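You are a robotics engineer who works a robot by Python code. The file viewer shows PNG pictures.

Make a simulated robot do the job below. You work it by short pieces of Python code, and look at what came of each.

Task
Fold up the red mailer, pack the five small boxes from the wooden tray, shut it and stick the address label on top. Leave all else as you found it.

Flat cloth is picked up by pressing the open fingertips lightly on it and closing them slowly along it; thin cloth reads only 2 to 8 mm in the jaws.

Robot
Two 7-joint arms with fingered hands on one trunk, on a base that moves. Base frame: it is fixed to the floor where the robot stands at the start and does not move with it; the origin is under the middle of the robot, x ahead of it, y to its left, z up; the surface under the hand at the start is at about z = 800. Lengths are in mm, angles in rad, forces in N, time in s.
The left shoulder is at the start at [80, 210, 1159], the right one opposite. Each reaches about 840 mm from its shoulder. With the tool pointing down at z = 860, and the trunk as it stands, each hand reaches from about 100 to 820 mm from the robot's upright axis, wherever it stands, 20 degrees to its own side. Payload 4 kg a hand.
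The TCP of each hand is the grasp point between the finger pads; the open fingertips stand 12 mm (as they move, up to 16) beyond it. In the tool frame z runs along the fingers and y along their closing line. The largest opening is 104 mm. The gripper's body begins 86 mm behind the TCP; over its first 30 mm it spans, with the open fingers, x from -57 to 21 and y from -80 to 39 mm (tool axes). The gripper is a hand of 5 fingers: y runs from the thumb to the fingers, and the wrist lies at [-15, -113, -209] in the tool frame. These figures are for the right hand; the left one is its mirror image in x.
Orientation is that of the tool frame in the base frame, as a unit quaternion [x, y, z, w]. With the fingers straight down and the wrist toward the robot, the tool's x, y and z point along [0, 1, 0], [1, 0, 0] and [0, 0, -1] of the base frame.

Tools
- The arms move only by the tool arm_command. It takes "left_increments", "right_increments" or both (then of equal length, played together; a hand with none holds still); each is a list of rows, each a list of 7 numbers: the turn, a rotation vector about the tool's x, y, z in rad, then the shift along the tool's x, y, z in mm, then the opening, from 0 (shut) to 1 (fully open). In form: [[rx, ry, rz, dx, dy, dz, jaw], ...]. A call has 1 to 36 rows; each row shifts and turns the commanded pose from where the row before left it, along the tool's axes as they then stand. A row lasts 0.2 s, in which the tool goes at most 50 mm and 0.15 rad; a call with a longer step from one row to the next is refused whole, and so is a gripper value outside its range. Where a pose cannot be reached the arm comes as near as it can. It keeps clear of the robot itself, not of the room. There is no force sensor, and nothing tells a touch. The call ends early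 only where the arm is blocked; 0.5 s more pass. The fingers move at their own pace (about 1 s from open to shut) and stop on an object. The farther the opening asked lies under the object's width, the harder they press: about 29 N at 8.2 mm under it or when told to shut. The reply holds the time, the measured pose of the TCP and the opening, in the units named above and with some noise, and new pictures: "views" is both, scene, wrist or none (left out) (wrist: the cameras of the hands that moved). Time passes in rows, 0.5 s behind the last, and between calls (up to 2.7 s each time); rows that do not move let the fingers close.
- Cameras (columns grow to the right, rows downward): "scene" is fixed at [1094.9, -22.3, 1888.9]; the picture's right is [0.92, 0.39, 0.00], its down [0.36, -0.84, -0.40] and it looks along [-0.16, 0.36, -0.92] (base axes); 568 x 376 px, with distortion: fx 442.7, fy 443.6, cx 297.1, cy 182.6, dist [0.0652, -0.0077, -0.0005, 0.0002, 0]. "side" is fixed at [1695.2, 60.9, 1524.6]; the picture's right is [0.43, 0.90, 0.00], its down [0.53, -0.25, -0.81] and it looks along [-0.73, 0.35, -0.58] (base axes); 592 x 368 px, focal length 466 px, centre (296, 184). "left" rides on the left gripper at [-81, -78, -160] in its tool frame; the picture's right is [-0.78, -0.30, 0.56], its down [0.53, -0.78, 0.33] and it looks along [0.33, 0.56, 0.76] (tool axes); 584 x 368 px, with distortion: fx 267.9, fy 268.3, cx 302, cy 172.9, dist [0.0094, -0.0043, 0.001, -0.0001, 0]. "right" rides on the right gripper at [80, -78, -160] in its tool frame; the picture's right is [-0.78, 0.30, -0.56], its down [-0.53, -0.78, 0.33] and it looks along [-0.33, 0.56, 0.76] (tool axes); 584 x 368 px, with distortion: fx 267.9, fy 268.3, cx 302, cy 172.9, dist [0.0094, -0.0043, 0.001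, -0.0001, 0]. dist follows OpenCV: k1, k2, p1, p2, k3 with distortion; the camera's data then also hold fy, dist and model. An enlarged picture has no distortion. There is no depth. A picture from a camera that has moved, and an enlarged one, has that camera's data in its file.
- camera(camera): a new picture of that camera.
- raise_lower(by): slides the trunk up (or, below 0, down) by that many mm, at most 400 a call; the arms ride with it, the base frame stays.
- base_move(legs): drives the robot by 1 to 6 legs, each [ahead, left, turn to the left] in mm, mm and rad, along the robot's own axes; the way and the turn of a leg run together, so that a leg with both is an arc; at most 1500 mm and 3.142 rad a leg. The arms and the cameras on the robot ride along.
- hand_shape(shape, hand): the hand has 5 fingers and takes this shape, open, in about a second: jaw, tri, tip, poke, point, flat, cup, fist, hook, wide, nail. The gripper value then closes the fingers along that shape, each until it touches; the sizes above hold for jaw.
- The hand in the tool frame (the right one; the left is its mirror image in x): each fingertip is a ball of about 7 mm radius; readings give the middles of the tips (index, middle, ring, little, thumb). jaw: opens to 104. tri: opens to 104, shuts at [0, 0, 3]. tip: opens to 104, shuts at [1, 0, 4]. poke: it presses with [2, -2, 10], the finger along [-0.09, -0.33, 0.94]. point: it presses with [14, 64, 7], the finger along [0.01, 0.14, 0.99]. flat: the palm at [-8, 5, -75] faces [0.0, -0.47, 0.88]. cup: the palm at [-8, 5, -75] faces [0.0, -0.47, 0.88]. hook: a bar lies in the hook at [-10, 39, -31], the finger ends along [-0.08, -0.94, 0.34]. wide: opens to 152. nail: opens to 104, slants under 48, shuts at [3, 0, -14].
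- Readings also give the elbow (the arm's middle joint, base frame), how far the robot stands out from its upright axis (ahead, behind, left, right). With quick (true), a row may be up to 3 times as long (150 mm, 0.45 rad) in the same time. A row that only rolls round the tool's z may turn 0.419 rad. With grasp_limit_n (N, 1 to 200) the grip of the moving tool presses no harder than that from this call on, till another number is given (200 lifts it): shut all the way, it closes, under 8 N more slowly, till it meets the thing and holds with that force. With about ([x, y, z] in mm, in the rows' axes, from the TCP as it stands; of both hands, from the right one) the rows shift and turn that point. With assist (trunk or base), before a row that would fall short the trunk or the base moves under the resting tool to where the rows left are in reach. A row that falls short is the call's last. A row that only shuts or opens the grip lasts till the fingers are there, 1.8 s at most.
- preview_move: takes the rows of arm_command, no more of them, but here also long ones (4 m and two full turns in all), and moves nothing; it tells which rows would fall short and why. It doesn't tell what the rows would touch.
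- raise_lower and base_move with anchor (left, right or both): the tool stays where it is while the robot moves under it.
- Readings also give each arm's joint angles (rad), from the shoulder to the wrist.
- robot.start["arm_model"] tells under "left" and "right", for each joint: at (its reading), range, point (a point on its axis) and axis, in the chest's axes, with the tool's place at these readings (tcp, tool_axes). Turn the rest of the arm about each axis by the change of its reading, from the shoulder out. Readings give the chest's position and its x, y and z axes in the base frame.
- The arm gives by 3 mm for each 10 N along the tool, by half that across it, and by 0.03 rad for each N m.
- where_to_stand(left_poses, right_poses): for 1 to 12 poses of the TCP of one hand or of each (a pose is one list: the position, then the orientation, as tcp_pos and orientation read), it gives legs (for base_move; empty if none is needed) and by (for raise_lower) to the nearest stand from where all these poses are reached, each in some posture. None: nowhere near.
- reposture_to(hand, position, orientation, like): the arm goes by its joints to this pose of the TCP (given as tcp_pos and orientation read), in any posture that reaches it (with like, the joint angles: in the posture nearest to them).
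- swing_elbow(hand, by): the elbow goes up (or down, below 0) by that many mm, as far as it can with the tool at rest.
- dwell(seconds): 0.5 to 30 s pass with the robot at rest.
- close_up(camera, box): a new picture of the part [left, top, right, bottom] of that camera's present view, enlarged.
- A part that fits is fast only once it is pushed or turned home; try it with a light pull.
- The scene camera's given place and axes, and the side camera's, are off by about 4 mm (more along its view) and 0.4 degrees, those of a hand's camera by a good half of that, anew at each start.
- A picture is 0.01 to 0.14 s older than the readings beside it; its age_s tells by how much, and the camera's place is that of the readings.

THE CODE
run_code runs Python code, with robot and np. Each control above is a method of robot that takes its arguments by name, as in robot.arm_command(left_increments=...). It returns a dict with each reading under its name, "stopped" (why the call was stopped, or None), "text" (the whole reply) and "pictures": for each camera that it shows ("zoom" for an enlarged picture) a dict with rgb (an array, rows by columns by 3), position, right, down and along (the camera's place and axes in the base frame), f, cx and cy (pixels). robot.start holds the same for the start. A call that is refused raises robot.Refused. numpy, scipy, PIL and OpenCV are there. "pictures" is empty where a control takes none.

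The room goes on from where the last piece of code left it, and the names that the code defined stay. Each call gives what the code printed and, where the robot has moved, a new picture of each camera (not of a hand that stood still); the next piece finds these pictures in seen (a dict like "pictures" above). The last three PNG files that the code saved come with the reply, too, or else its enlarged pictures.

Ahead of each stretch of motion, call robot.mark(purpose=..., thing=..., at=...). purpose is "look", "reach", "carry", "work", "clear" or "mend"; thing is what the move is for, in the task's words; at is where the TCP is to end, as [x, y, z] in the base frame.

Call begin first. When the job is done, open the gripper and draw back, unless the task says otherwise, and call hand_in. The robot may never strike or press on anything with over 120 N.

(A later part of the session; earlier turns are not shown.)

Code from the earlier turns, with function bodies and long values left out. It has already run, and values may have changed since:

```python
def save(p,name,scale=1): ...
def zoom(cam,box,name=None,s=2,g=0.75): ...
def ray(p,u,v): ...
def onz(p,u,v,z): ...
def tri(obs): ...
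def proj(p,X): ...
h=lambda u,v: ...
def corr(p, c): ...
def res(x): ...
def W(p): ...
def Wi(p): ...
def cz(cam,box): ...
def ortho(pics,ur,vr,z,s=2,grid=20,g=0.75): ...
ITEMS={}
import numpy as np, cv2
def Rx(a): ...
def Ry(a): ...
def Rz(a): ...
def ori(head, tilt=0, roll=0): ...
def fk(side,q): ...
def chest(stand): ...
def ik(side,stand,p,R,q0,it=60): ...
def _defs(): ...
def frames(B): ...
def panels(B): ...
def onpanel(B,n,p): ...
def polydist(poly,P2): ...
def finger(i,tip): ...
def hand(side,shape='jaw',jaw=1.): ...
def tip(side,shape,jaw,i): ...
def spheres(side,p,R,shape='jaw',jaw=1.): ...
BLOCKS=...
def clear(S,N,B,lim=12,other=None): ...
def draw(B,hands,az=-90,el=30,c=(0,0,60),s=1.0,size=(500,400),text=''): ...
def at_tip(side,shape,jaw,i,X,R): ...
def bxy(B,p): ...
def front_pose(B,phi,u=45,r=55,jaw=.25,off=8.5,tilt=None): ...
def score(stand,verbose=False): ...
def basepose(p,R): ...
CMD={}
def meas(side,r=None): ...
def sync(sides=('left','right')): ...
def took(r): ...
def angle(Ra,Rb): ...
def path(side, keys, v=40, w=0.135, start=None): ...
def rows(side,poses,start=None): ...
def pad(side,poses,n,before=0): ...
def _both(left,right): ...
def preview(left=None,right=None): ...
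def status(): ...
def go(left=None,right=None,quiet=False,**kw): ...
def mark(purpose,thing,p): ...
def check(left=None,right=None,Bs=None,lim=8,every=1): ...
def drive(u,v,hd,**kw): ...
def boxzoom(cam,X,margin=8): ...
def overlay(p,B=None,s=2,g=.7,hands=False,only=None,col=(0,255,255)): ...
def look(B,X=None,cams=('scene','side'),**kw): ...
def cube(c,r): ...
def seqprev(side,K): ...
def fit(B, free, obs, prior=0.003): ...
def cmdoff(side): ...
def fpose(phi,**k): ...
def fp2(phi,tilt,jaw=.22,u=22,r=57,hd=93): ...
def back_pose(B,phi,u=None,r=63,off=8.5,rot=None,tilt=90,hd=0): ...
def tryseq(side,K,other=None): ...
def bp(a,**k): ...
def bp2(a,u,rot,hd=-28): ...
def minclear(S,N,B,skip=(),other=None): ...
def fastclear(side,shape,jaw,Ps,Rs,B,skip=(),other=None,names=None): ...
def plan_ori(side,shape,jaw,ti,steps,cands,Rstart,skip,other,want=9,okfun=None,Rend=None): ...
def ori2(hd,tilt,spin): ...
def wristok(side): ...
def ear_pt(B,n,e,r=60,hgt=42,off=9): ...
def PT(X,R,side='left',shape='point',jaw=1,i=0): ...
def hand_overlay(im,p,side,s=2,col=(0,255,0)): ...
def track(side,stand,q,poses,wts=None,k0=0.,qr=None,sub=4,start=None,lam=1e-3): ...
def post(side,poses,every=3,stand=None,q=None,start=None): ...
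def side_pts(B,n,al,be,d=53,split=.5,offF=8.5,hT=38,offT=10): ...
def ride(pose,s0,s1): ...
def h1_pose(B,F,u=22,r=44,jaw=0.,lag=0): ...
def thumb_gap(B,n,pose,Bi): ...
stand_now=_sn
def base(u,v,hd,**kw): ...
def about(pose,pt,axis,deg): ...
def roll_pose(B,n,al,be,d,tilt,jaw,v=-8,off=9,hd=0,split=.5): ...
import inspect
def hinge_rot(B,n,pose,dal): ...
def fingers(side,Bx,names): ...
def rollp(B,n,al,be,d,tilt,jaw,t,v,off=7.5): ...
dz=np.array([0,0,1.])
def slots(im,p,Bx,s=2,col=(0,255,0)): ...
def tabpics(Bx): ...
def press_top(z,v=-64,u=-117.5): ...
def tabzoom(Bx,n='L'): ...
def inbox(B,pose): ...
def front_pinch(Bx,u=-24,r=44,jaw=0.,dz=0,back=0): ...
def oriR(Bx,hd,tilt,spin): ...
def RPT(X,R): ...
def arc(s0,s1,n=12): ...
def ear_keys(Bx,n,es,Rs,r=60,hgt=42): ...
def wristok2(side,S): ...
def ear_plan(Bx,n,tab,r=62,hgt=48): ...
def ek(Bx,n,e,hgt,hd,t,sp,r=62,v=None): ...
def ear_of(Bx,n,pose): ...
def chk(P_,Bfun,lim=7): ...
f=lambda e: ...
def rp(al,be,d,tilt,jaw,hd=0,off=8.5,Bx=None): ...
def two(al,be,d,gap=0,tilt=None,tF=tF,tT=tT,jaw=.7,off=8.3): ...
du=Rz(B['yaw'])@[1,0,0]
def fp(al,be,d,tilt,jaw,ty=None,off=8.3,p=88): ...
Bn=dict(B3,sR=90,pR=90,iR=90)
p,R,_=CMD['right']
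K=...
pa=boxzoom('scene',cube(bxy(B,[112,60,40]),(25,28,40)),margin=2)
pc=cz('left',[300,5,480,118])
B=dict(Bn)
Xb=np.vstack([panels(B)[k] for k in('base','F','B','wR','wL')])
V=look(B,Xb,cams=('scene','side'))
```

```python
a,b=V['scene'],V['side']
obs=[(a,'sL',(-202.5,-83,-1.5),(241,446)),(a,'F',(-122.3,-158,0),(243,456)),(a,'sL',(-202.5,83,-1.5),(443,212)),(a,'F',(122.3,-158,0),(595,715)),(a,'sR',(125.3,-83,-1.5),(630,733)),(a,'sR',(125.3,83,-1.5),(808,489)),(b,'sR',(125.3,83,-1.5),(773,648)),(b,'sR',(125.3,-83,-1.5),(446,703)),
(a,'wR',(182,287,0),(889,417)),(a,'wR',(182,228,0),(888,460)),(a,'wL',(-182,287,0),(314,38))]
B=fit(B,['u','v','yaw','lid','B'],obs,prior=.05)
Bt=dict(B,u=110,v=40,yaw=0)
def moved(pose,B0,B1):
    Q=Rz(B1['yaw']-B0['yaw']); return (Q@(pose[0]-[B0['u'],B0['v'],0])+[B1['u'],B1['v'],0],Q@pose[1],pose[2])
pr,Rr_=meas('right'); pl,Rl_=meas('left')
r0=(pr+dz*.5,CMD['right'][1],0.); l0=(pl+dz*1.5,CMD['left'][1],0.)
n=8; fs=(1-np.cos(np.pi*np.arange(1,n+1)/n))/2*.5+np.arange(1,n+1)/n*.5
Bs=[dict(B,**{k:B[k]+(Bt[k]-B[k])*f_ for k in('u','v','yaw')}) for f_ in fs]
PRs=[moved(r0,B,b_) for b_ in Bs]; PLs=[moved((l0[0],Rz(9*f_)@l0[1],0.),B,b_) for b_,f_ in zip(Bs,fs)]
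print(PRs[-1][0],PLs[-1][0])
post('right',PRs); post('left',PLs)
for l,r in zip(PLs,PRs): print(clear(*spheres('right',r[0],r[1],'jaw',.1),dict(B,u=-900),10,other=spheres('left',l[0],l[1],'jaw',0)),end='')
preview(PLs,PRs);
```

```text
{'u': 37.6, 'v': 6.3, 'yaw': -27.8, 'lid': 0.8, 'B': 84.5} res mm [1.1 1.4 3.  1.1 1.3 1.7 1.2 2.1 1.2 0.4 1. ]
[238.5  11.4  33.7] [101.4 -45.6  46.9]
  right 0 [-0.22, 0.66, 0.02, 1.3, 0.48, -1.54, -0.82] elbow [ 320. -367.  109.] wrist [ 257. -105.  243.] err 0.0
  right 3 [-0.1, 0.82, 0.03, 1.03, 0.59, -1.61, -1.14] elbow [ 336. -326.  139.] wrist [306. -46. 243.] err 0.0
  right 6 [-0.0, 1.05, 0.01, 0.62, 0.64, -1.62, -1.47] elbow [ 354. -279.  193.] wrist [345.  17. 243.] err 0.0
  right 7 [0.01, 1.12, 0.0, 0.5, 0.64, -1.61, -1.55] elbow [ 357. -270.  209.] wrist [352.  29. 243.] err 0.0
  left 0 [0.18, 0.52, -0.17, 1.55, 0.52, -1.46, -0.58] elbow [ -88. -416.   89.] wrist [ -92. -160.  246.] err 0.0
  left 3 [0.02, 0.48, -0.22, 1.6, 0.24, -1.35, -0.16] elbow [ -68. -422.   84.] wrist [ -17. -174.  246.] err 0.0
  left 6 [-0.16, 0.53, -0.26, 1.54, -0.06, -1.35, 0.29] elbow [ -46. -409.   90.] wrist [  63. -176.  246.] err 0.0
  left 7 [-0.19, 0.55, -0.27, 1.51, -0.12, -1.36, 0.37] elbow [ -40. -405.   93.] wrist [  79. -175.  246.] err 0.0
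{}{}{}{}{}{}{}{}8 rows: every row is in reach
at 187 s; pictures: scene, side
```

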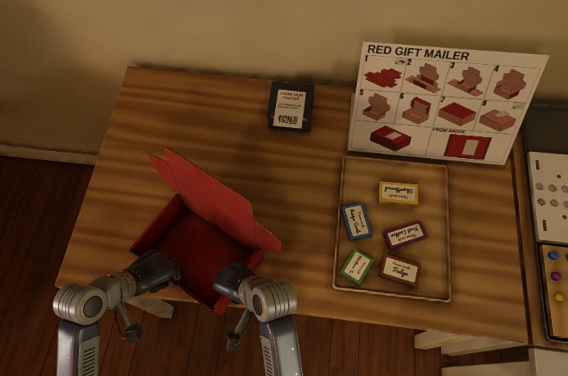

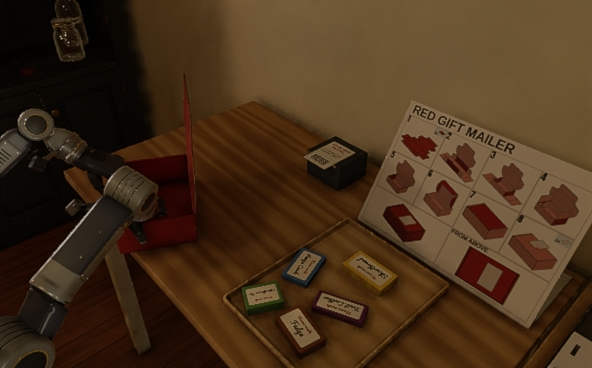

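```python
Bt=dict(B,u=110,v=20,yaw=0)
Bs=[dict(B,**{k:B[k]+(Bt[k]-B[k])*f_ for k in('u','v','yaw')}) for f_ in fs]
PRs=[moved(r0,B,b_) for b_ in Bs]; PLs=[moved((l0[0],Rz(9*f_)@l0[1],0.),B,b_) for b_,f_ in zip(Bs,fs)]
du=Rz(B['yaw'])@[1,0,0]
press=[(pr-dz*5+du*.7,r0[1],0.),(pr-dz*10+du*1.2,r0[1],0.),(pr-dz*10+du*1.2,r0[1],0.),r0]
mark('work','red mailer: press the far wall down so the tabs click',press[1][0])
go(None,press[:3])
mark('carry','red mailer: square onto the table',PRs[-1][0])
go([l0]+PLs,[r0]+PRs)
Xb=np.vstack([panels(Bt)[k] for k in('base','F','B','wR','wL')])
V=look(Bt,Xb,cams=('scene','side'))
```

```text
left at [-10.  -65.6  45.4] off [-1.3  1.3  2.4] rot 0.011 w 0.1 q [0.2, 0.52, -0.16, 1.53, 0.56, -1.47, -0.65] elbow [ -96.1 -417.7   88.7]
right at [138.2 -78.7  32.6] off [-0.8  0.9  9.4] rot 0.018 w 15.6 q [-0.24, 0.62, 0.02, 1.35, 0.47, -1.51, -0.77] elbow [ 315.5 -378.8  103.5]
clock 188.1 stand [ 153.4 -614.9   91.8    0.1]
left at [102.4 -65.4  45.7] off [ 1.   0.3 -1.2] rot 0.004 w 0.1 q [-0.2, 0.49, -0.28, 1.6, -0.14, -1.4, 0.39] elbow [ -40.2 -420.4   87.3]
right at [238.   -7.   34.3] off [-0.6  1.7  0.6] rot 0.007 w 15.2 q [0.02, 1.02, -0.0, 0.69, 0.65, -1.69, -1.5] elbow [ 356.3 -287.5  183.4]
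clock 190.4 stand [ 153.4 -614.9   91.8   -0.4]
at 190 s; pictures: scene, right, left, side, a.png, b.png
```

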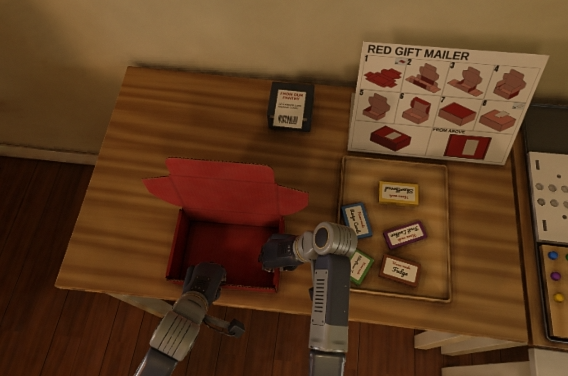

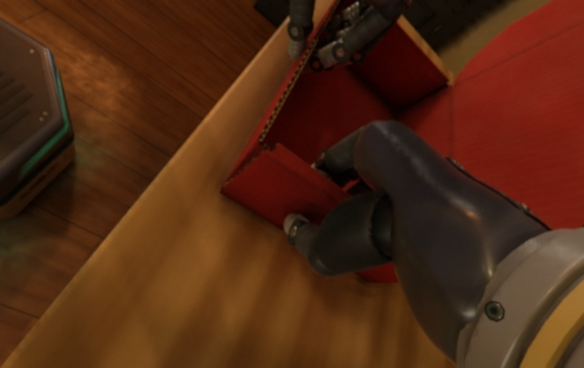

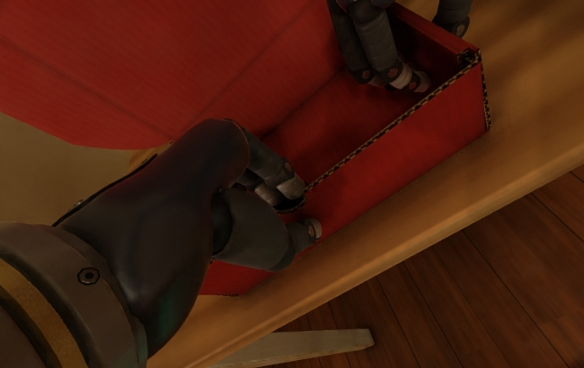

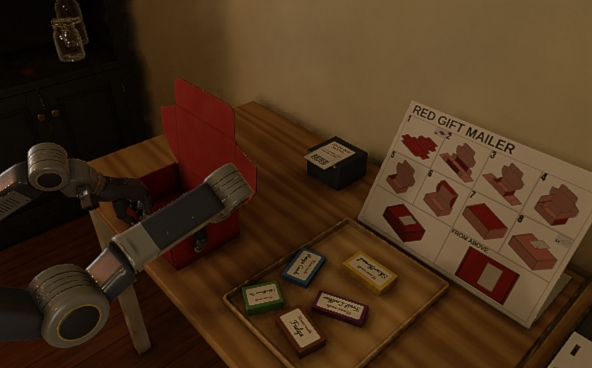

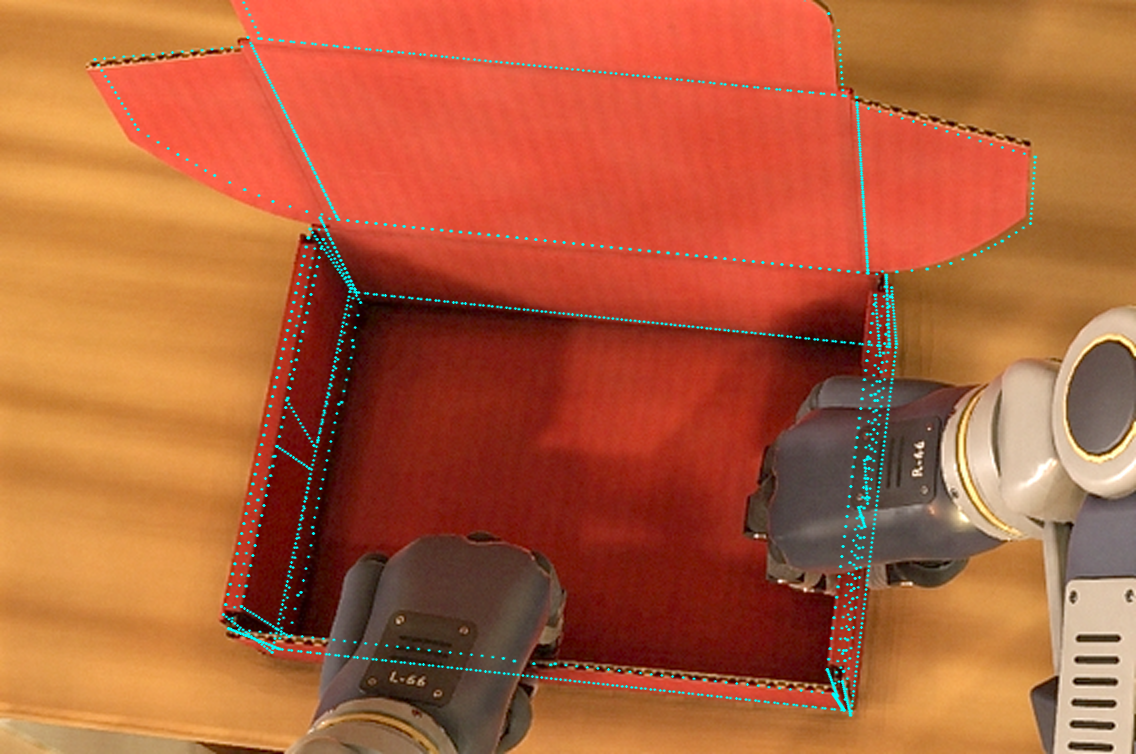

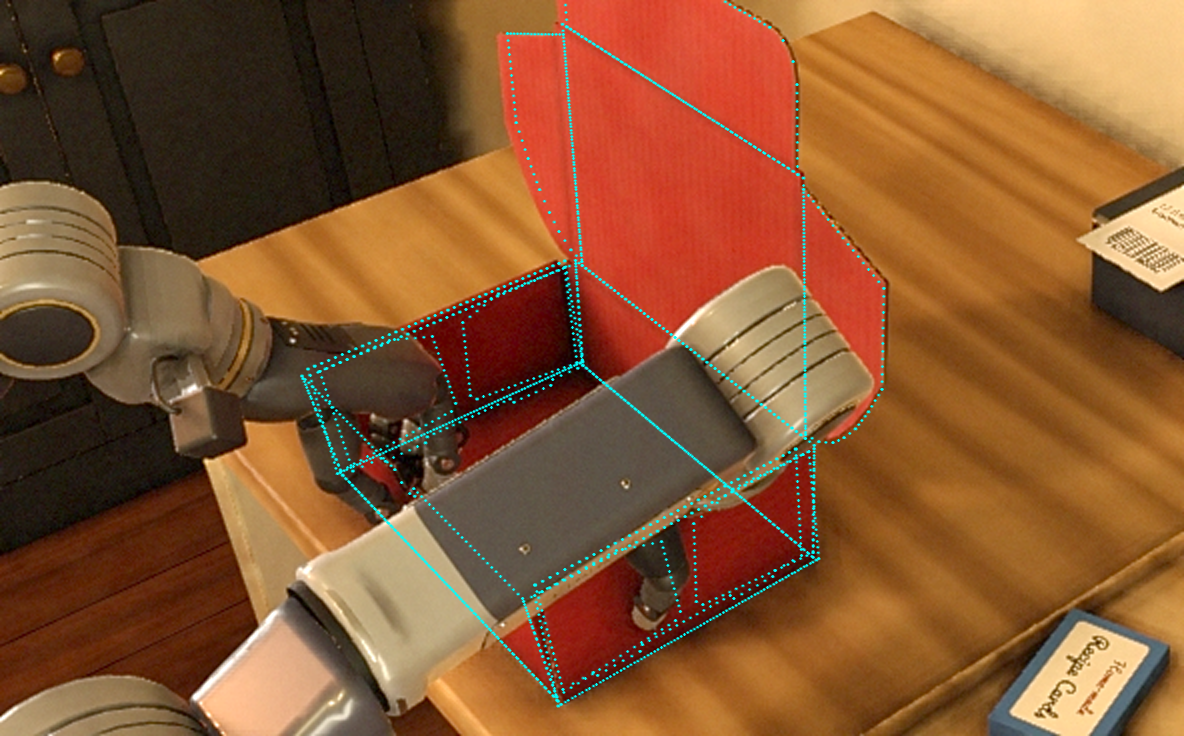

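```python
B=dict(Bt,u=109,yaw=.3,lid=-.5,B=85)
p,R,_=CMD['right']
K=[(p+[-2,0,0],R,.2),(p+[-5,0,3],R,.36),(p+[-6,0,10],R,.4)]
mark('clear','red mailer: far side wall',K[-1][0])
go(None,K)
save(overlay(cz('left',[330,0,510,113]),None,g=.4),'a.png')
save(overlay(boxzoom('scene',cube(bxy(B,[112,0,40]),(30,95,40)),margin=2),None,g=.45),'b.png')
```

```text
left at [100.9 -64.8  46.2] off [-0.5  0.8 -0.7] rot 0.004 w 0.1 q [-0.2, 0.49, -0.28, 1.6, -0.14, -1.4, 0.39] elbow [ -45.7 -420.8   83.8]
right at [232.3  -8.9  43.8] off [-0.2 -0.3  0.1] rot 0.003 w 35.7 q [0.0, 1.02, -0.0, 0.73, 0.65, -1.7, -1.47] elbow [ 352.8 -284.3  184.3]
clock 191.4 stand [ 153.4 -614.9   91.8   -0.4]
at 191 s; pictures: scene, right, side, a.png, b.png
```

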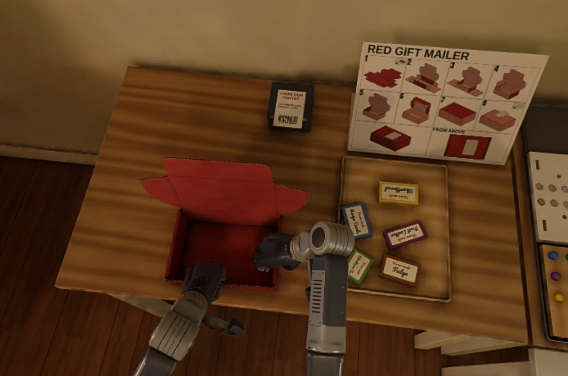

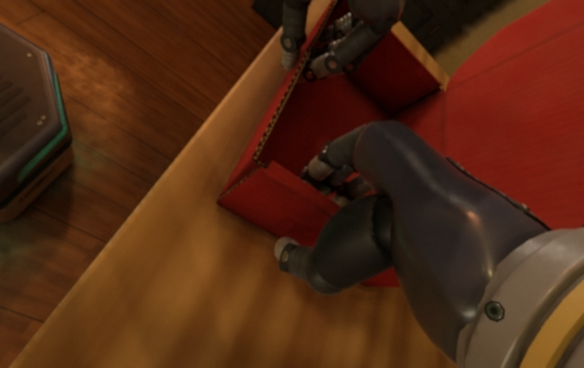

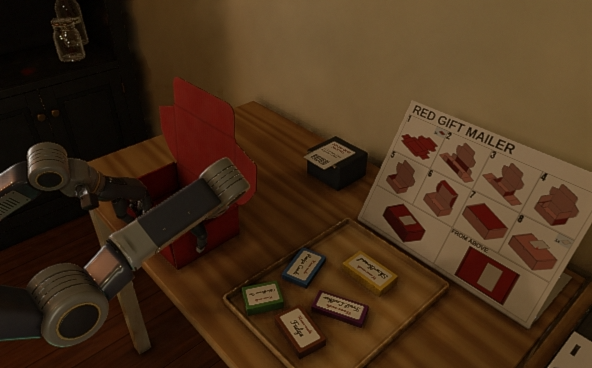

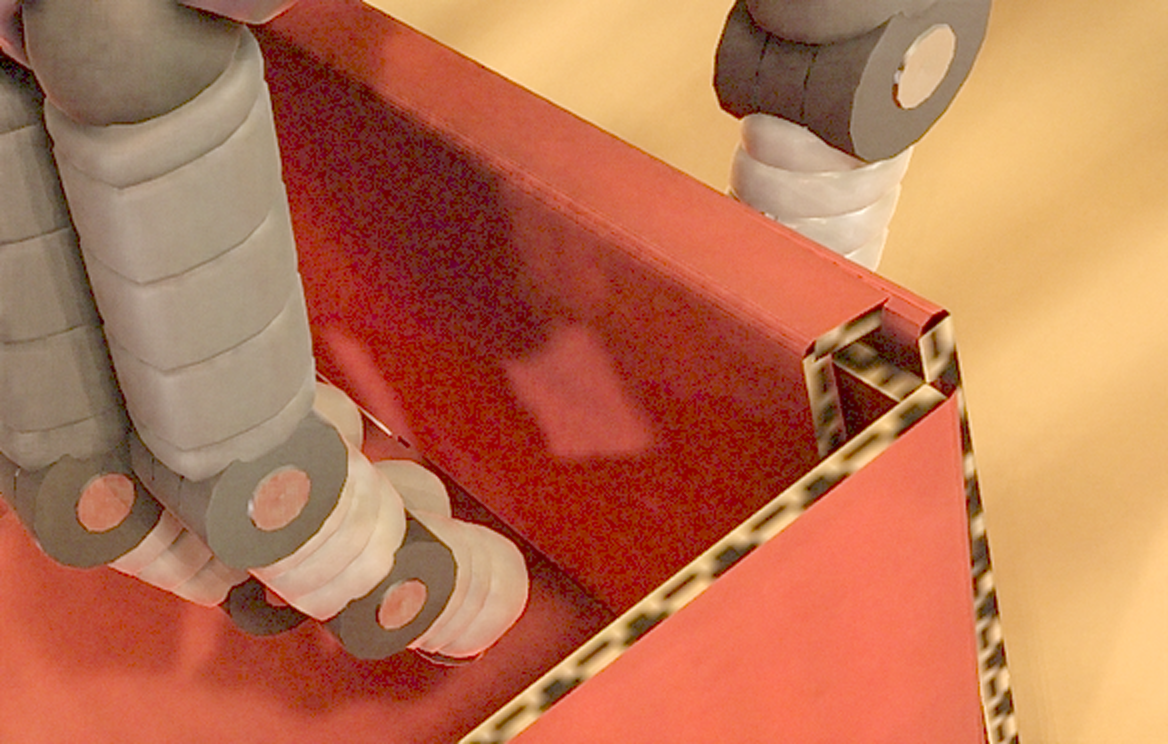

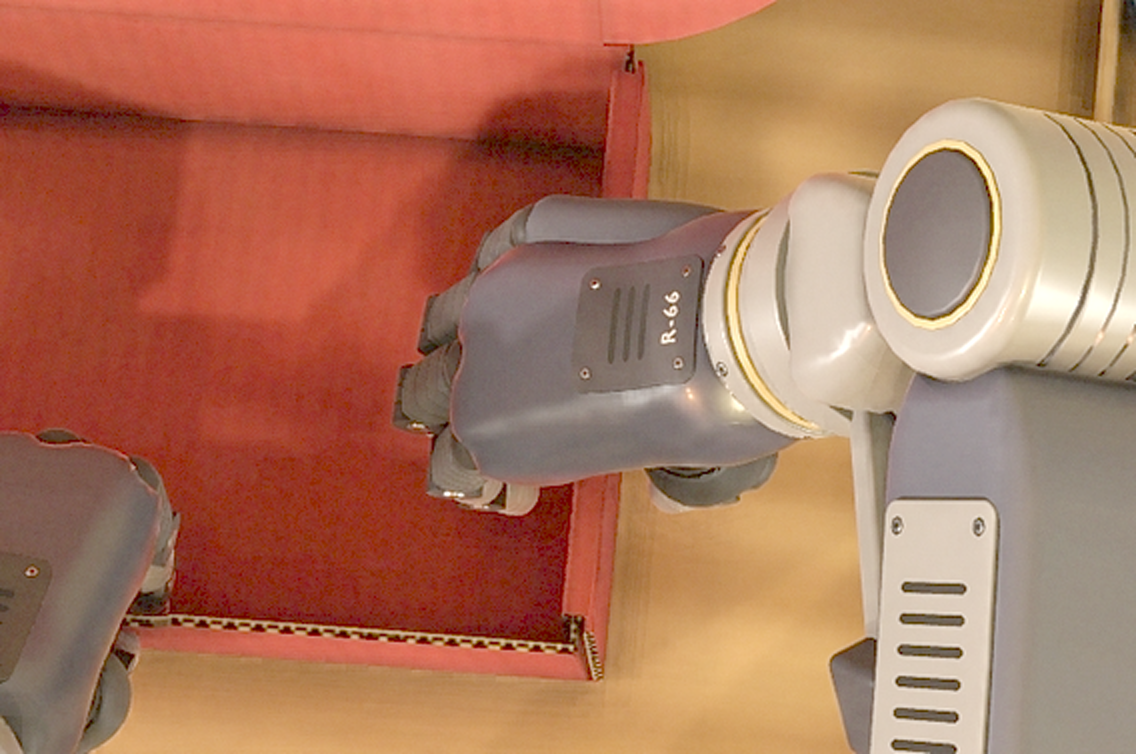

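```python
print(ITEMS)
Xt=np.array([[365,-40,0],[645,-40,0],[645,320,0],[365,320,0],[365,320,30]])
Xt=np.array([[365,-40,0],[600,-40,0],[600,260,0],[365,260,30]])
ps=boxzoom('scene',Xt,margin=2); pd=boxzoom('side',Xt,margin=2)
def item_corners(it,z=None):
    c=np.array(it[0],float) if hasattr(it[0],'__len__') else None
    return c
save(overlay(ps,None,g=.7),'a.png'); save(overlay(pd,None,g=.7),'b.png')
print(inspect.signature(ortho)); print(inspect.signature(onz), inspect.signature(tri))
```

```text
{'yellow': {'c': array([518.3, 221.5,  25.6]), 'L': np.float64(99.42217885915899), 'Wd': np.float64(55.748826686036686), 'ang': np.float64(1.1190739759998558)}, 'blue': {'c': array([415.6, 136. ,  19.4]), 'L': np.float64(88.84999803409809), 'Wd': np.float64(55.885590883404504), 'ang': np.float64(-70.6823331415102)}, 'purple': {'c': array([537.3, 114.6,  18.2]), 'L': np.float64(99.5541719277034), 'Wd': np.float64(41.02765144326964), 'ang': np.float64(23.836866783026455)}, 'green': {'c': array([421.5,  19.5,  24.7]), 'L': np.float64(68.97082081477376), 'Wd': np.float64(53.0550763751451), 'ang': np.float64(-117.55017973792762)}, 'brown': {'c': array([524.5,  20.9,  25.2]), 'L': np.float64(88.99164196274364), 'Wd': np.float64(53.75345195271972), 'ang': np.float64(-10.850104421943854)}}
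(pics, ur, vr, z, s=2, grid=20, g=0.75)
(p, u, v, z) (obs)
at 191 s; pictures: a.png, b.png
```

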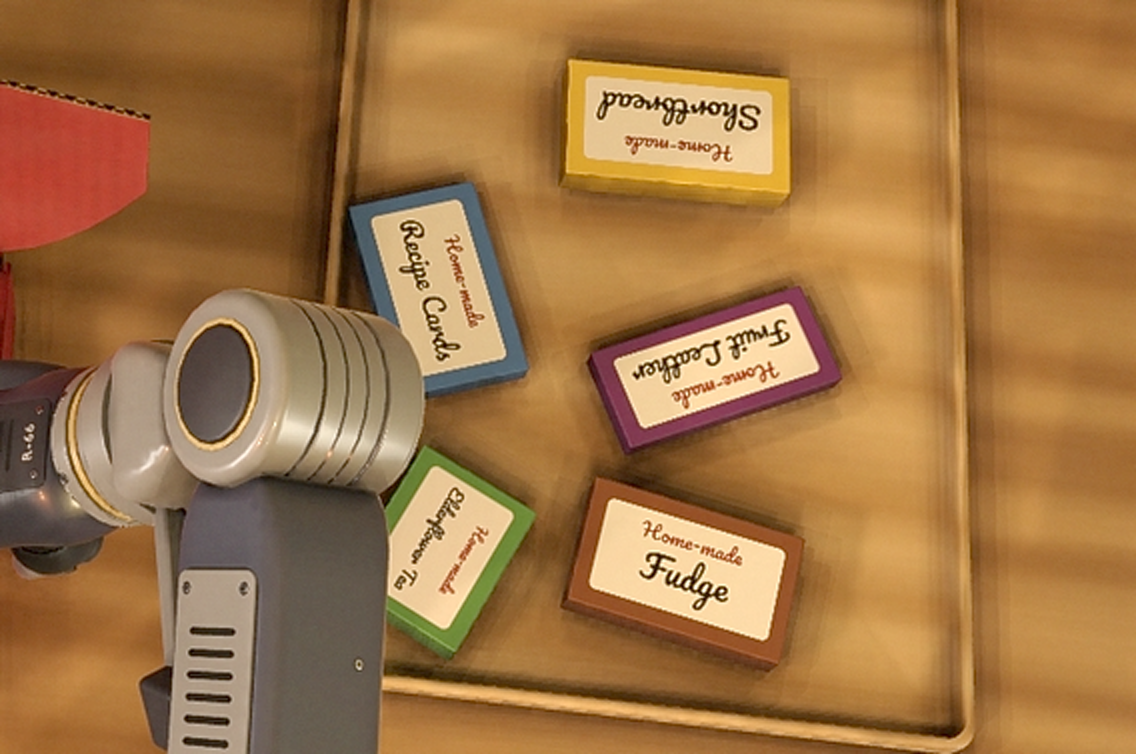

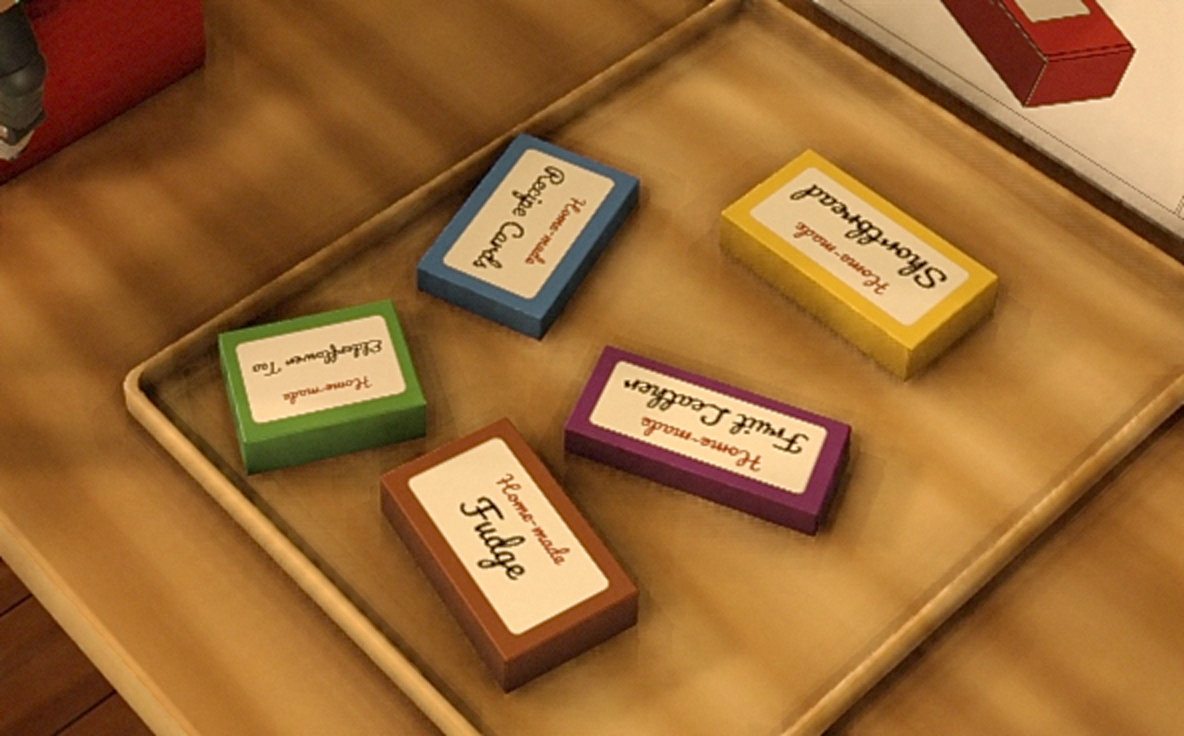

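```python
def T2(pa,pb,ua,ub):
    from scipy.optimize import least_squares as ls
    f_=lambda X_:np.r_[(proj(pa,W(X_))[0]-h(*ua))/pa['f'],(proj(pb,W(X_))[0]-h(*ub))/pb['f']]*1200
    s=ls(f_,[450,100,20.]); return s.x,np.abs(s.fun).max()
CO={'yellow':([(568,59),(790,79),(789,193),(566,173)],[(810,150),(998,278),(909,349),(721,214)],2,(906,379)),
'blue':([(350,206),(472,182),(528,371)],[(523,134),(639,179),(543,319)],2,(541,339)),
'purple':([(590,353),(800,286),(840,372),(632,444)],[(606,346),(851,425),(817,513),(565,427)],2,(813,535)),
'brown':([(597,478),(804,538),(777,661),(567,598)],[(505,418),(638,590),(505,664),(380,479)],2,(507,692)),
'green':([(426,446),(536,514),(452,652)],[(392,299),(425,403),(243,442)],2,(247,472))}
IT={}
for n,(A,Bb,i,bot) in CO.items():
    P4=[T2(ps,pd,x,y) for x,y in zip(A,Bb)]; Q=np.array([x[0] for x in P4])
    if len(Q)==3: Q=np.vstack([Q,Q[0]+Q[2]-Q[1]])
    zt=Q[:,2].mean(); zs=np.linspace(-5,25,301); e=[np.linalg.norm(proj(pd,W([Q[i,0],Q[i,1],z]))[0]-h(*bot)) for z in zs]; zb=zs[np.argmin(e)]
    e1=(Q[1]-Q[0]+Q[2]-Q[3])[:2]/2; e2=(Q[2]-Q[1]+Q[3]-Q[0])[:2]/2
    if np.linalg.norm(e1)<np.linalg.norm(e2): e1,e2=e2,e1
    IT[n]=dict(c=Q.mean(0),L=np.linalg.norm(e1),Wd=np.linalg.norm(e2),ang=(np.degrees(np.arctan2(e1[1],e1[0]))+90)%180-90,T=Q[i,2]-zb)
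    print(n,Q.mean(0).round(1),'L,W',round(IT[n]['L'],1),round(IT[n]['Wd'],1),'ang',round(IT[n]['ang'],1),'z',Q[:,2].round(1),'thick',round(Q[i,2]-zb,1),'res',[round(x[1],1) for x in P4])
# rim: top lines in both views
def line_at(p,pts,z): return np.array([Wi(onz(p,*h(*q),800+z)) for q in pts])
for z in(10,14,18):
    print(z,'left rim scene',line_at(ps,[(352,20),(333,280)],z)[:,0].round(1),'side',line_at(pd,[(200,334),(450,178),(690,28)],z)[:,0].round(1),'| front scene',line_at(ps,[(420,686),(900,737)],z)[:,1].round(1),'side',line_at(pd,[(170,431),(430,690)],z)[:,1].round(1))
```

```text
yellow [518.2 221.1  25.4] L,W 99.2 55.8 ang -0.1 z [24.2 26.1 26.2 25.2] thick 17.4 res [np.float64(0.2), np.float64(0.7), np.float64(0.4), np.float64(0.2)]
blue [415.8 136.2  18.9] L,W 89.0 56.1 ang -71.1 z [18.4 19.4 19.4 18.3] thick 11.2 res [np.float64(0.2), np.float64(0.2), np.float64(1.0)]
purple [537.4 113.1  19.5] L,W 98.7 42.8 ang 24.4 z [18.6 20.6 18.8 20. ] thick 13.5 res [np.float64(0.2), np.float64(0.2), np.float64(1.1), np.float64(0.7)]
brown [524.7  20.7  25. ] L,W 88.6 53.5 ang -11.3 z [25.4 26.3 23.8 24.4] thick 16.5 res [np.float64(0.0), np.float64(0.3), np.float64(0.8), np.float64(0.0)]
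green [421.5  18.9  25.7] L,W 69.4 53.6 ang 62.3 z [26.2 26.1 25.2 25.2] thick 17.3 res [np.float64(0.3), np.float64(0.3), np.float64(0.3)]
10 left rim scene [370.1 370.1] side [365.1 366.9 368.9] | front scene [-36.7 -36.4] side [-34.4 -34.1]
14 left rim scene [369.9 369.9] side [368.1 370.  371.9] | front scene [-37.4 -37.2] side [-36.1 -35.8]
18 left rim scene [369.6 369.6] side [371.1 373.  374.9] | front scene [-38.2 -38. ] side [-37.8 -37.5]
at 191 s; pictures: none, as the robot has not moved
```

```python
for n in IT:
    IT[n]['c']=(IT[n]['c']+ITEMS[n]['c'])/2
IT['yellow'].update(T=17.6,ang=.5); IT['blue'].update(T=11.5); IT['purple'].update(T=12,ang=24.1,Wd=42); IT['brown'].update(T=17.2); IT['green'].update(T=17.5)
FLOOR=7.7
def grasp(n,hd,span,sx=-5,zc=None):
    it=IT[n]; R=ori(hd,1); z=FLOOR+(12.4 if it['T']<14 else 14.5)
    p=np.r_[it['c'][:2],z]-R[:,0]*sx; return p,R,(span+15)/104
G={'yellow':grasp('yellow',90.5,55.8),'brown':grasp('brown',79,53.6),'purple':grasp('purple',114.1,42),'green':grasp('green',62.3,69.2,sx=-7),'blue':grasp('blue',109,89,sx=-7)}
G['green']=(*G['green'][:2],81/104); G['blue']=(*G['blue'][:2],1.)
def boxdist(S,c,L,Wd,ang,z0,z1):
    Q=(S[:,:3]-np.r_[c[:2],(z0+z1)/2])@Rz(ang); return np.linalg.norm(np.maximum(abs(Q)-[L/2,Wd/2,(z1-z0)/2],0),axis=1)-S[:,3]
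def tray_clear(S,N,names):
    out={}
    for n in names:
        it=IT[n]; d=boxdist(S,it['c'],it['L'],it['Wd'],it['ang'],FLOOR,FLOOR+it['T']); i=d.argmin()
        if d[i]<12: out[n]=(round(float(d[i]),1),N[i])
    for n,c,L,Wd in(('rimL',[370,140],7,360),('rimF',[506,-37.5],280,7)):
        d=boxdist(S,np.array(c),L,Wd,0,0,17.5); i=d.argmin()
        if d[i]<12: out[n]=(round(float(d[i]),1),N[i])
    return out
ORDER=['yellow','brown','purple','green','blue']; del BLOCKS['tray']
for i,n in enumerate(ORDER):
    p,R,j=G[n]; S,N=spheres('right',p,R,'jaw',j); print(n,p.round(1),round(j,2),tray_clear(S,N,ORDER[i:]),clear(S,N,B,25))
PLACE={'yellow':(-54,8,3),'brown':(52,8,3),'purple':(-54,8,20.6),'green':(52,6,20.2),'blue':(52,0,37.7)}
def place(n,Bx=None):
    Bx=Bx or B; u,v,z=PLACE[n]; R=ori(90+Bx['yaw'],1); p,R0,j=G[n]; loc=R0.T@(np.r_[IT[n]['c'][:2],FLOOR]-p)
    return bxy(Bx,[u,v,z+1.0])-R@loc,R,j
for n in ORDER:
    p,R,j=place(n); print(n,p.round(1),clear(*spheres('right',p,R,'jaw',j),B,14))
S4=(120,-440,90,0)
Rpre=(G['yellow'][0]+[0,-8,62],G['yellow'][1],G['yellow'][2])
def LPT(X,R): return (at_tip('left','point',1,0,X,R),R,1)
Lrest=LPT(bxy(B,[-235,70,205]),ori(63,42)); Lrest=(*Lrest[:2],.6)
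S0=stand_now(); L0,R0_=ride(Lrest,S4,S0),ride(Rpre,S4,S0); print(L0[0],R0_[0])
p,R,_=CMD['right']; PR=path('right',[(p+dz*52,R,.45,30),(p+dz*78+[40,-15,0],ori(163,1),.55),(R0_[0],R0_[1],R0_[2])],v=45,w=.14)
p,R,_=CMD['left']; PL=[(p,R,.2)]; PL+=path('left',[(p+dz*6,R,.35,10),(p+dz*56,R,.45,30),(p+dz*72+[-50,-40,0],ori(78,14),.6),L0],v=38,start=PL[0])
print(len(PL),len(PR)); check(PL,PR,B,lim=8)
qR=post('right',PR,every=4); qL=post('left',PL,every=4)
for s in arc(S0,S4,4):
    l,r=ride(Lrest,S4,s),ride(Rpre,S4,s); print(clear(*spheres('left',l[0],l[1],'jaw',.6),B,35),clear(*spheres('right',r[0],r[1],'jaw',.7),B,35))
```

```text
yellow [513.2 221.3  22.2] 0.68 {'yellow': (7.5, 'indextip')} {'table': (11.9, 'middletip')}
brown [519.7  21.8  22.2] 0.66 {'brown': (7.5, 'indextip'), 'purple': (10.3, 'index3'), 'rimF': (7.4, 'thumbtip')} {'table': (11.9, 'middletip')}
purple [532.8 111.8  20.1] 0.55 {'purple': (7.7, 'indextip')} {'table': (9.7, 'middletip')}
green [415.3  22.5  22.2] 0.78 {'green': (5.9, 'indextip'), 'rimF': (6.7, 'thumbtip')} {'table': (12.0, 'middletip')}
blue [409.1 133.8  20.1] 1.0 {'blue': (6.8, 'index3'), 'rimL': (3.7, 'indextip')} {'table': (10.1, 'thumbtip')}
yellow [50.  27.7 18.5] {'base': (5.2, 'middletip'), 'B': (12.1, 'middle1'), 'table': (8.2, 'middletip')}
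brown [156.   28.2  18.5] {'base': (5.2, 'middletip'), 'B': (12.6, 'middle1'), 'table': (8.2, 'middletip')}
purple [50.  27.7 34. ] {}
green [154.   26.2  35.7] {}
blue [154.   20.2  51.1] {'B': (13.9, 'middle2')}
[-142.6 -131.5  160.4] [525.9  50.4  83.8]
11 13
  right 0 [-0.0, 1.07, 0.0, 0.74, 0.66, -1.76, -1.42] elbow [ 355. -277.  196.] wrist [346.   9. 287.] err 0.0
  right 4 [0.07, 0.92, 0.09, 1.18, 0.57, -1.82, -1.02] elbow [ 370. -304.  160.] wrist [405. -58. 329.] err 0.0
  right 8 [0.18, 0.84, 0.16, 1.31, 0.38, -1.68, -0.74] elbow [ 391. -322.  144.] wrist [472. -94. 323.] err 0.0
  right 12 [0.3, 0.93, 0.21, 1.02, 0.13, -1.35, -0.48] elbow [ 420. -308.  164.] wrist [546. -66. 291.] err 0.0
  left 0 [-0.19, 0.49, -0.28, 1.59, -0.13, -1.39, 0.38] elbow [ -42. -419.   86.] wrist [  79. -195.  246.] err 0.0
  left 4 [-0.07, 0.41, -0.25, 1.93, -0.0, -1.47, 0.14] elbow [ -58. -441.   76.] wrist [  18. -251.  296.] err 0.0
  left 8 [0.35, 0.15, 0.03, 2.09, 0.75, -1.27, -0.6] elbow [ -66. -519.   60.] wrist [-156. -316.  264.] err 0.0
  left 10 [0.54, 0.23, 0.19, 1.91, 1.17, -1.39, -0.94] elbow [ -81. -500.   63.] wrist [-252. -328.  240.] err 0.0
{} {}
{} {}
{} {}
{} {}
{} {}
at 191 s; pictures: none, as the robot has not moved
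```

```python
preview(PL,PR)
mark('clear','red mailer: folded up',PR[-1][0])
go(PL,PR)
mark('reach','yellow small box',Rpre[0])
r=base(*S4[:3])
Xb=np.vstack([panels(B)[k] for k in('base','F','B','wR','wL')])
V=look(B,Xb,cams=('scene','side','right'),hands=True)
```

```text
13 rows: every row is in reach
left at [-143.6 -131.1  160.6] off [-1.   0.4  0.2] rot 0.009 w 61.3 q [0.53, 0.22, 0.19, 1.93, 1.16, -1.39, -0.92] elbow [ -82.5 -500.5   61.5]
right at [524.6  51.8  82.7] off [-1.3  1.4 -1.1] rot 0.005 w 71.3 q [0.3, 0.94, 0.22, 1.02, 0.12, -1.35, -0.49] elbow [ 417.5 -309.1  163.8]
clock 194.7 stand [ 153.4 -614.9   91.8    0.1]
left at [-162.    52.7  162.1] off [0. 0. 0.] rot 0.0 w 61.3 q [0.53, 0.22, 0.19, 1.93, 1.16, -1.39, -0.92] elbow [-113.3 -317.7   62.2]
right at [512.7 214.5  81.1] off [0. 0. 0.] rot 0.0 w 71.3 q [0.3, 0.94, 0.22, 1.02, 0.12, -1.35, -0.49] elbow [ 393.5 -141.9  164.9]
clock 196.9 stand [ 114.2 -438.6   90.1   -1.5]
at 197 s; pictures: scene, right, left, side, a.png, b.png, c.png
```

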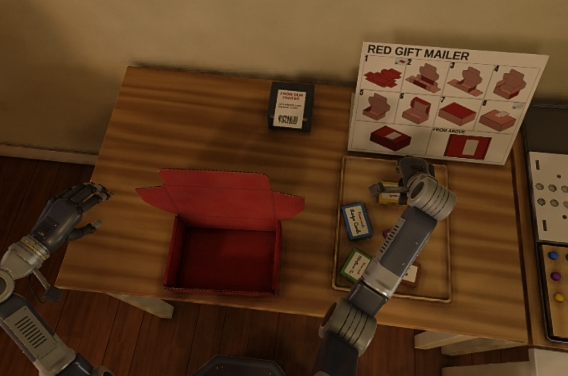

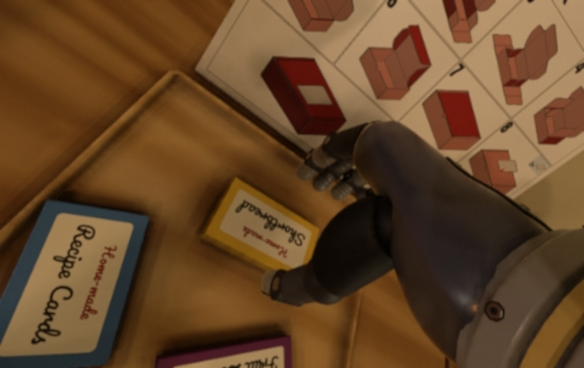

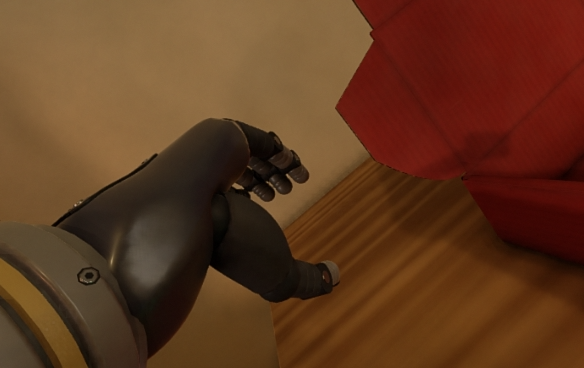

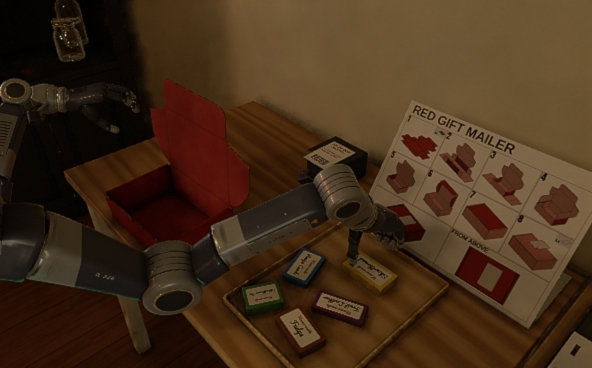

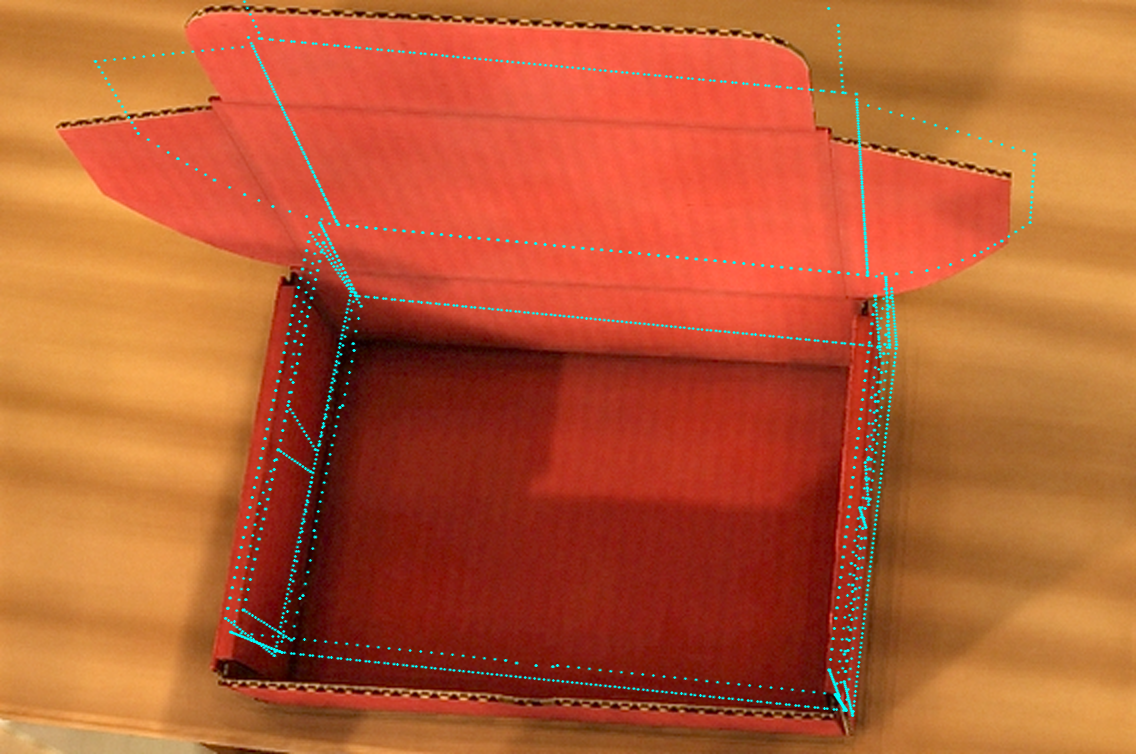

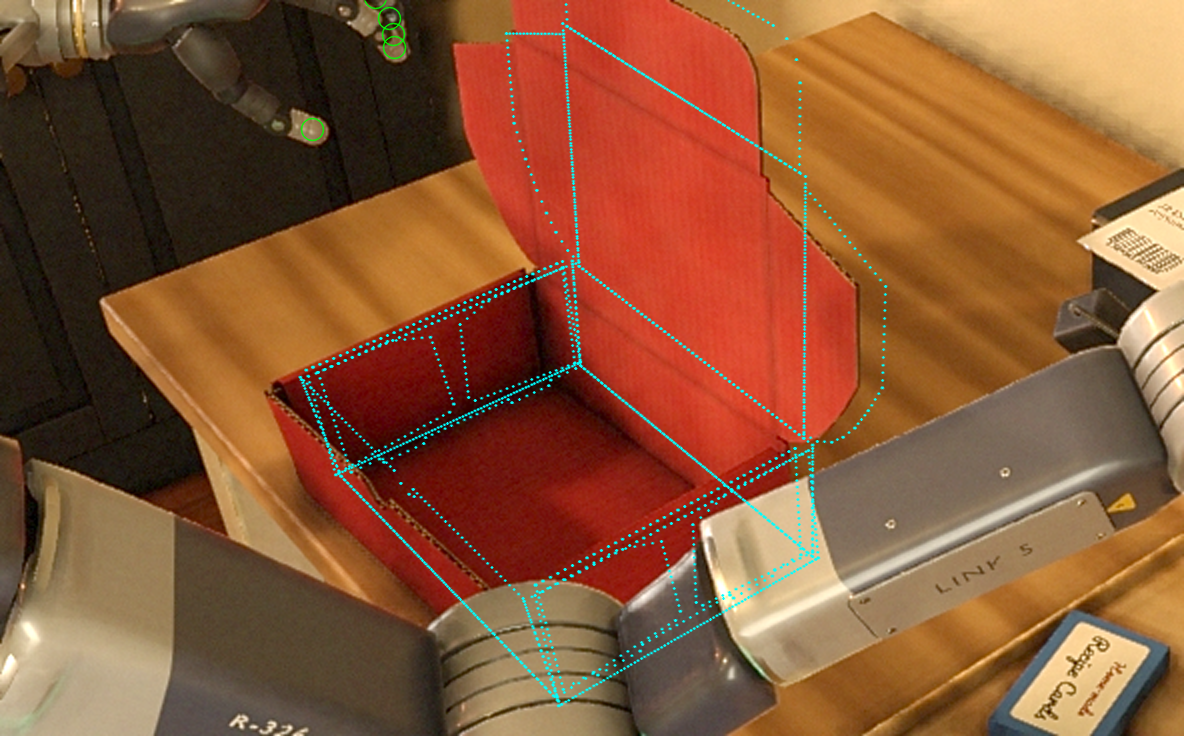

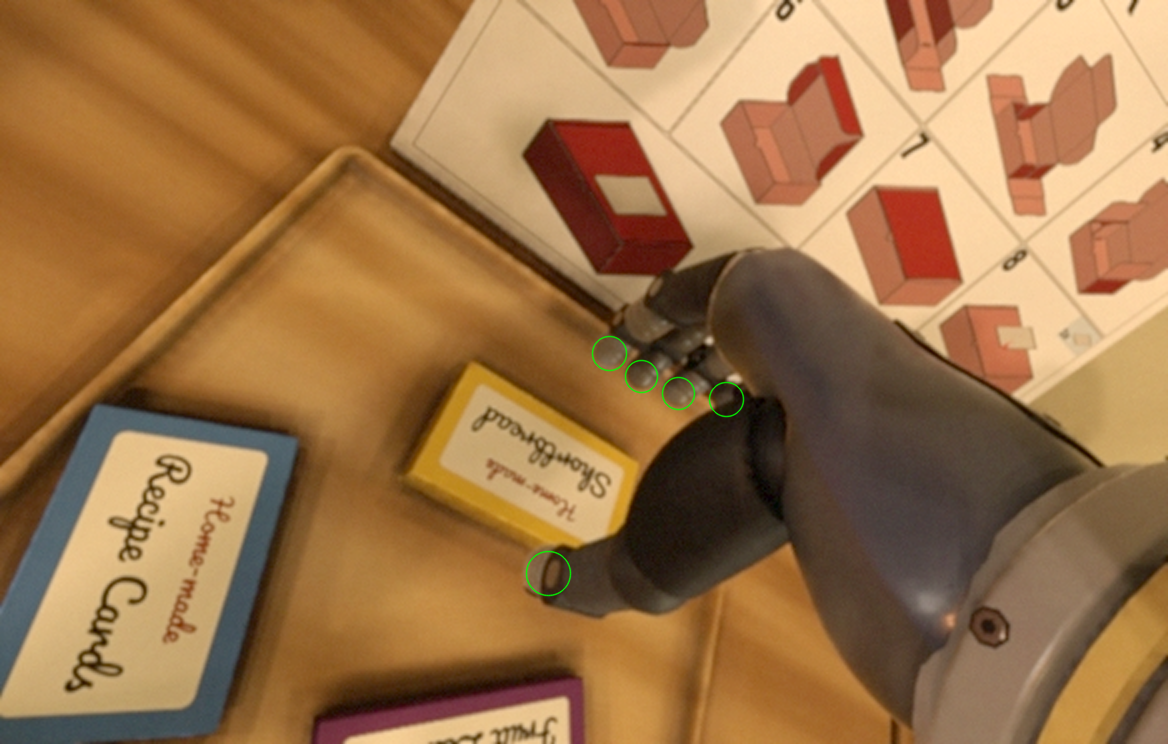

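```python
a,b,c=V['scene'],V['side'],V['right']
obs=[(a,'sL',(-202.5,-83,-1.5),(213,668)),(a,'F',(-122.3,-158,0),(221,682)),(a,'sL',(-202.5,83,-1.5),(282,277)),(a,'F',(122.3,-158,0),(838,717)),(a,'sR',(125.3,-83,-1.5),(850,735)),(a,'B',(122.3,158.3,0),(868,298)),(a,'B',(-122.3,158.3,0),(293,267)),
(a,'wR',(182,287,0),(1010,176)),(a,'wR',(182,228,0),(1008,233)),(a,'wL',(-182,287,0),(59,126)),(a,'wL',(-182,228,0),(102,191)),(a,'lid',(114.5,317.3,0),(830,129)),(a,'lid',(-114.5,317.3,0),(213,98)),
(b,'wR',(182,287,0),(856,285)),(b,'wR',(182,228,0),(857,384)),(b,'wL',(-182,287,0),(454,44)),(b,'F',(-122.3,-158,0),(268,395)),(b,'lid',(114.5,317.3,0),(766,178)),(b,'sL',(-202.5,83,-1.5),(524,269))]
B=fit(dict(B,u=102,v=5,yaw=2),['u','v','yaw','F','B','lid','wL','wR'],obs)
def item_poly(n,z=None):
    it=IT[n]; z=FLOOR+it['T'] if z is None else z
    return np.array([np.r_[it['c'][:2],z]+Rz(it['ang'])@[a_*it['L']/2,b_*it['Wd']/2,0] for a_,b_ in((-1,-1),(1,-1),(1,1),(-1,1))])
def draw_polys(im,p,polys,s=2,col=(0,255,255)):
    for P_ in polys:
        q=(proj(p,W(P_))+.5)*s-.5; cv2.polylines(im,[np.round(q*8).astype(np.int32)],True,col,1,cv2.LINE_AA,3)
    return im
save(draw_polys(overlay(c,None,hands=True),c,[item_poly(n) for n in('yellow','blue','purple')]),'a.png')
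save(overlay(a,B),'b.png')
```

```text
{'u': 105.8, 'v': 5.3, 'yaw': 3.0, 'F': 85.0, 'B': 85.5, 'lid': 1.1, 'wL': 0.1, 'wR': 0.4} res mm [0.5 0.3 1.  1.6 1.9 1.5 0.3 0.4 2.1 1.  0.9 0.6 0.9 1.5 2.  1.1 1.9 1.9 0.9]
at 197 s; pictures: a.png, b.png
```

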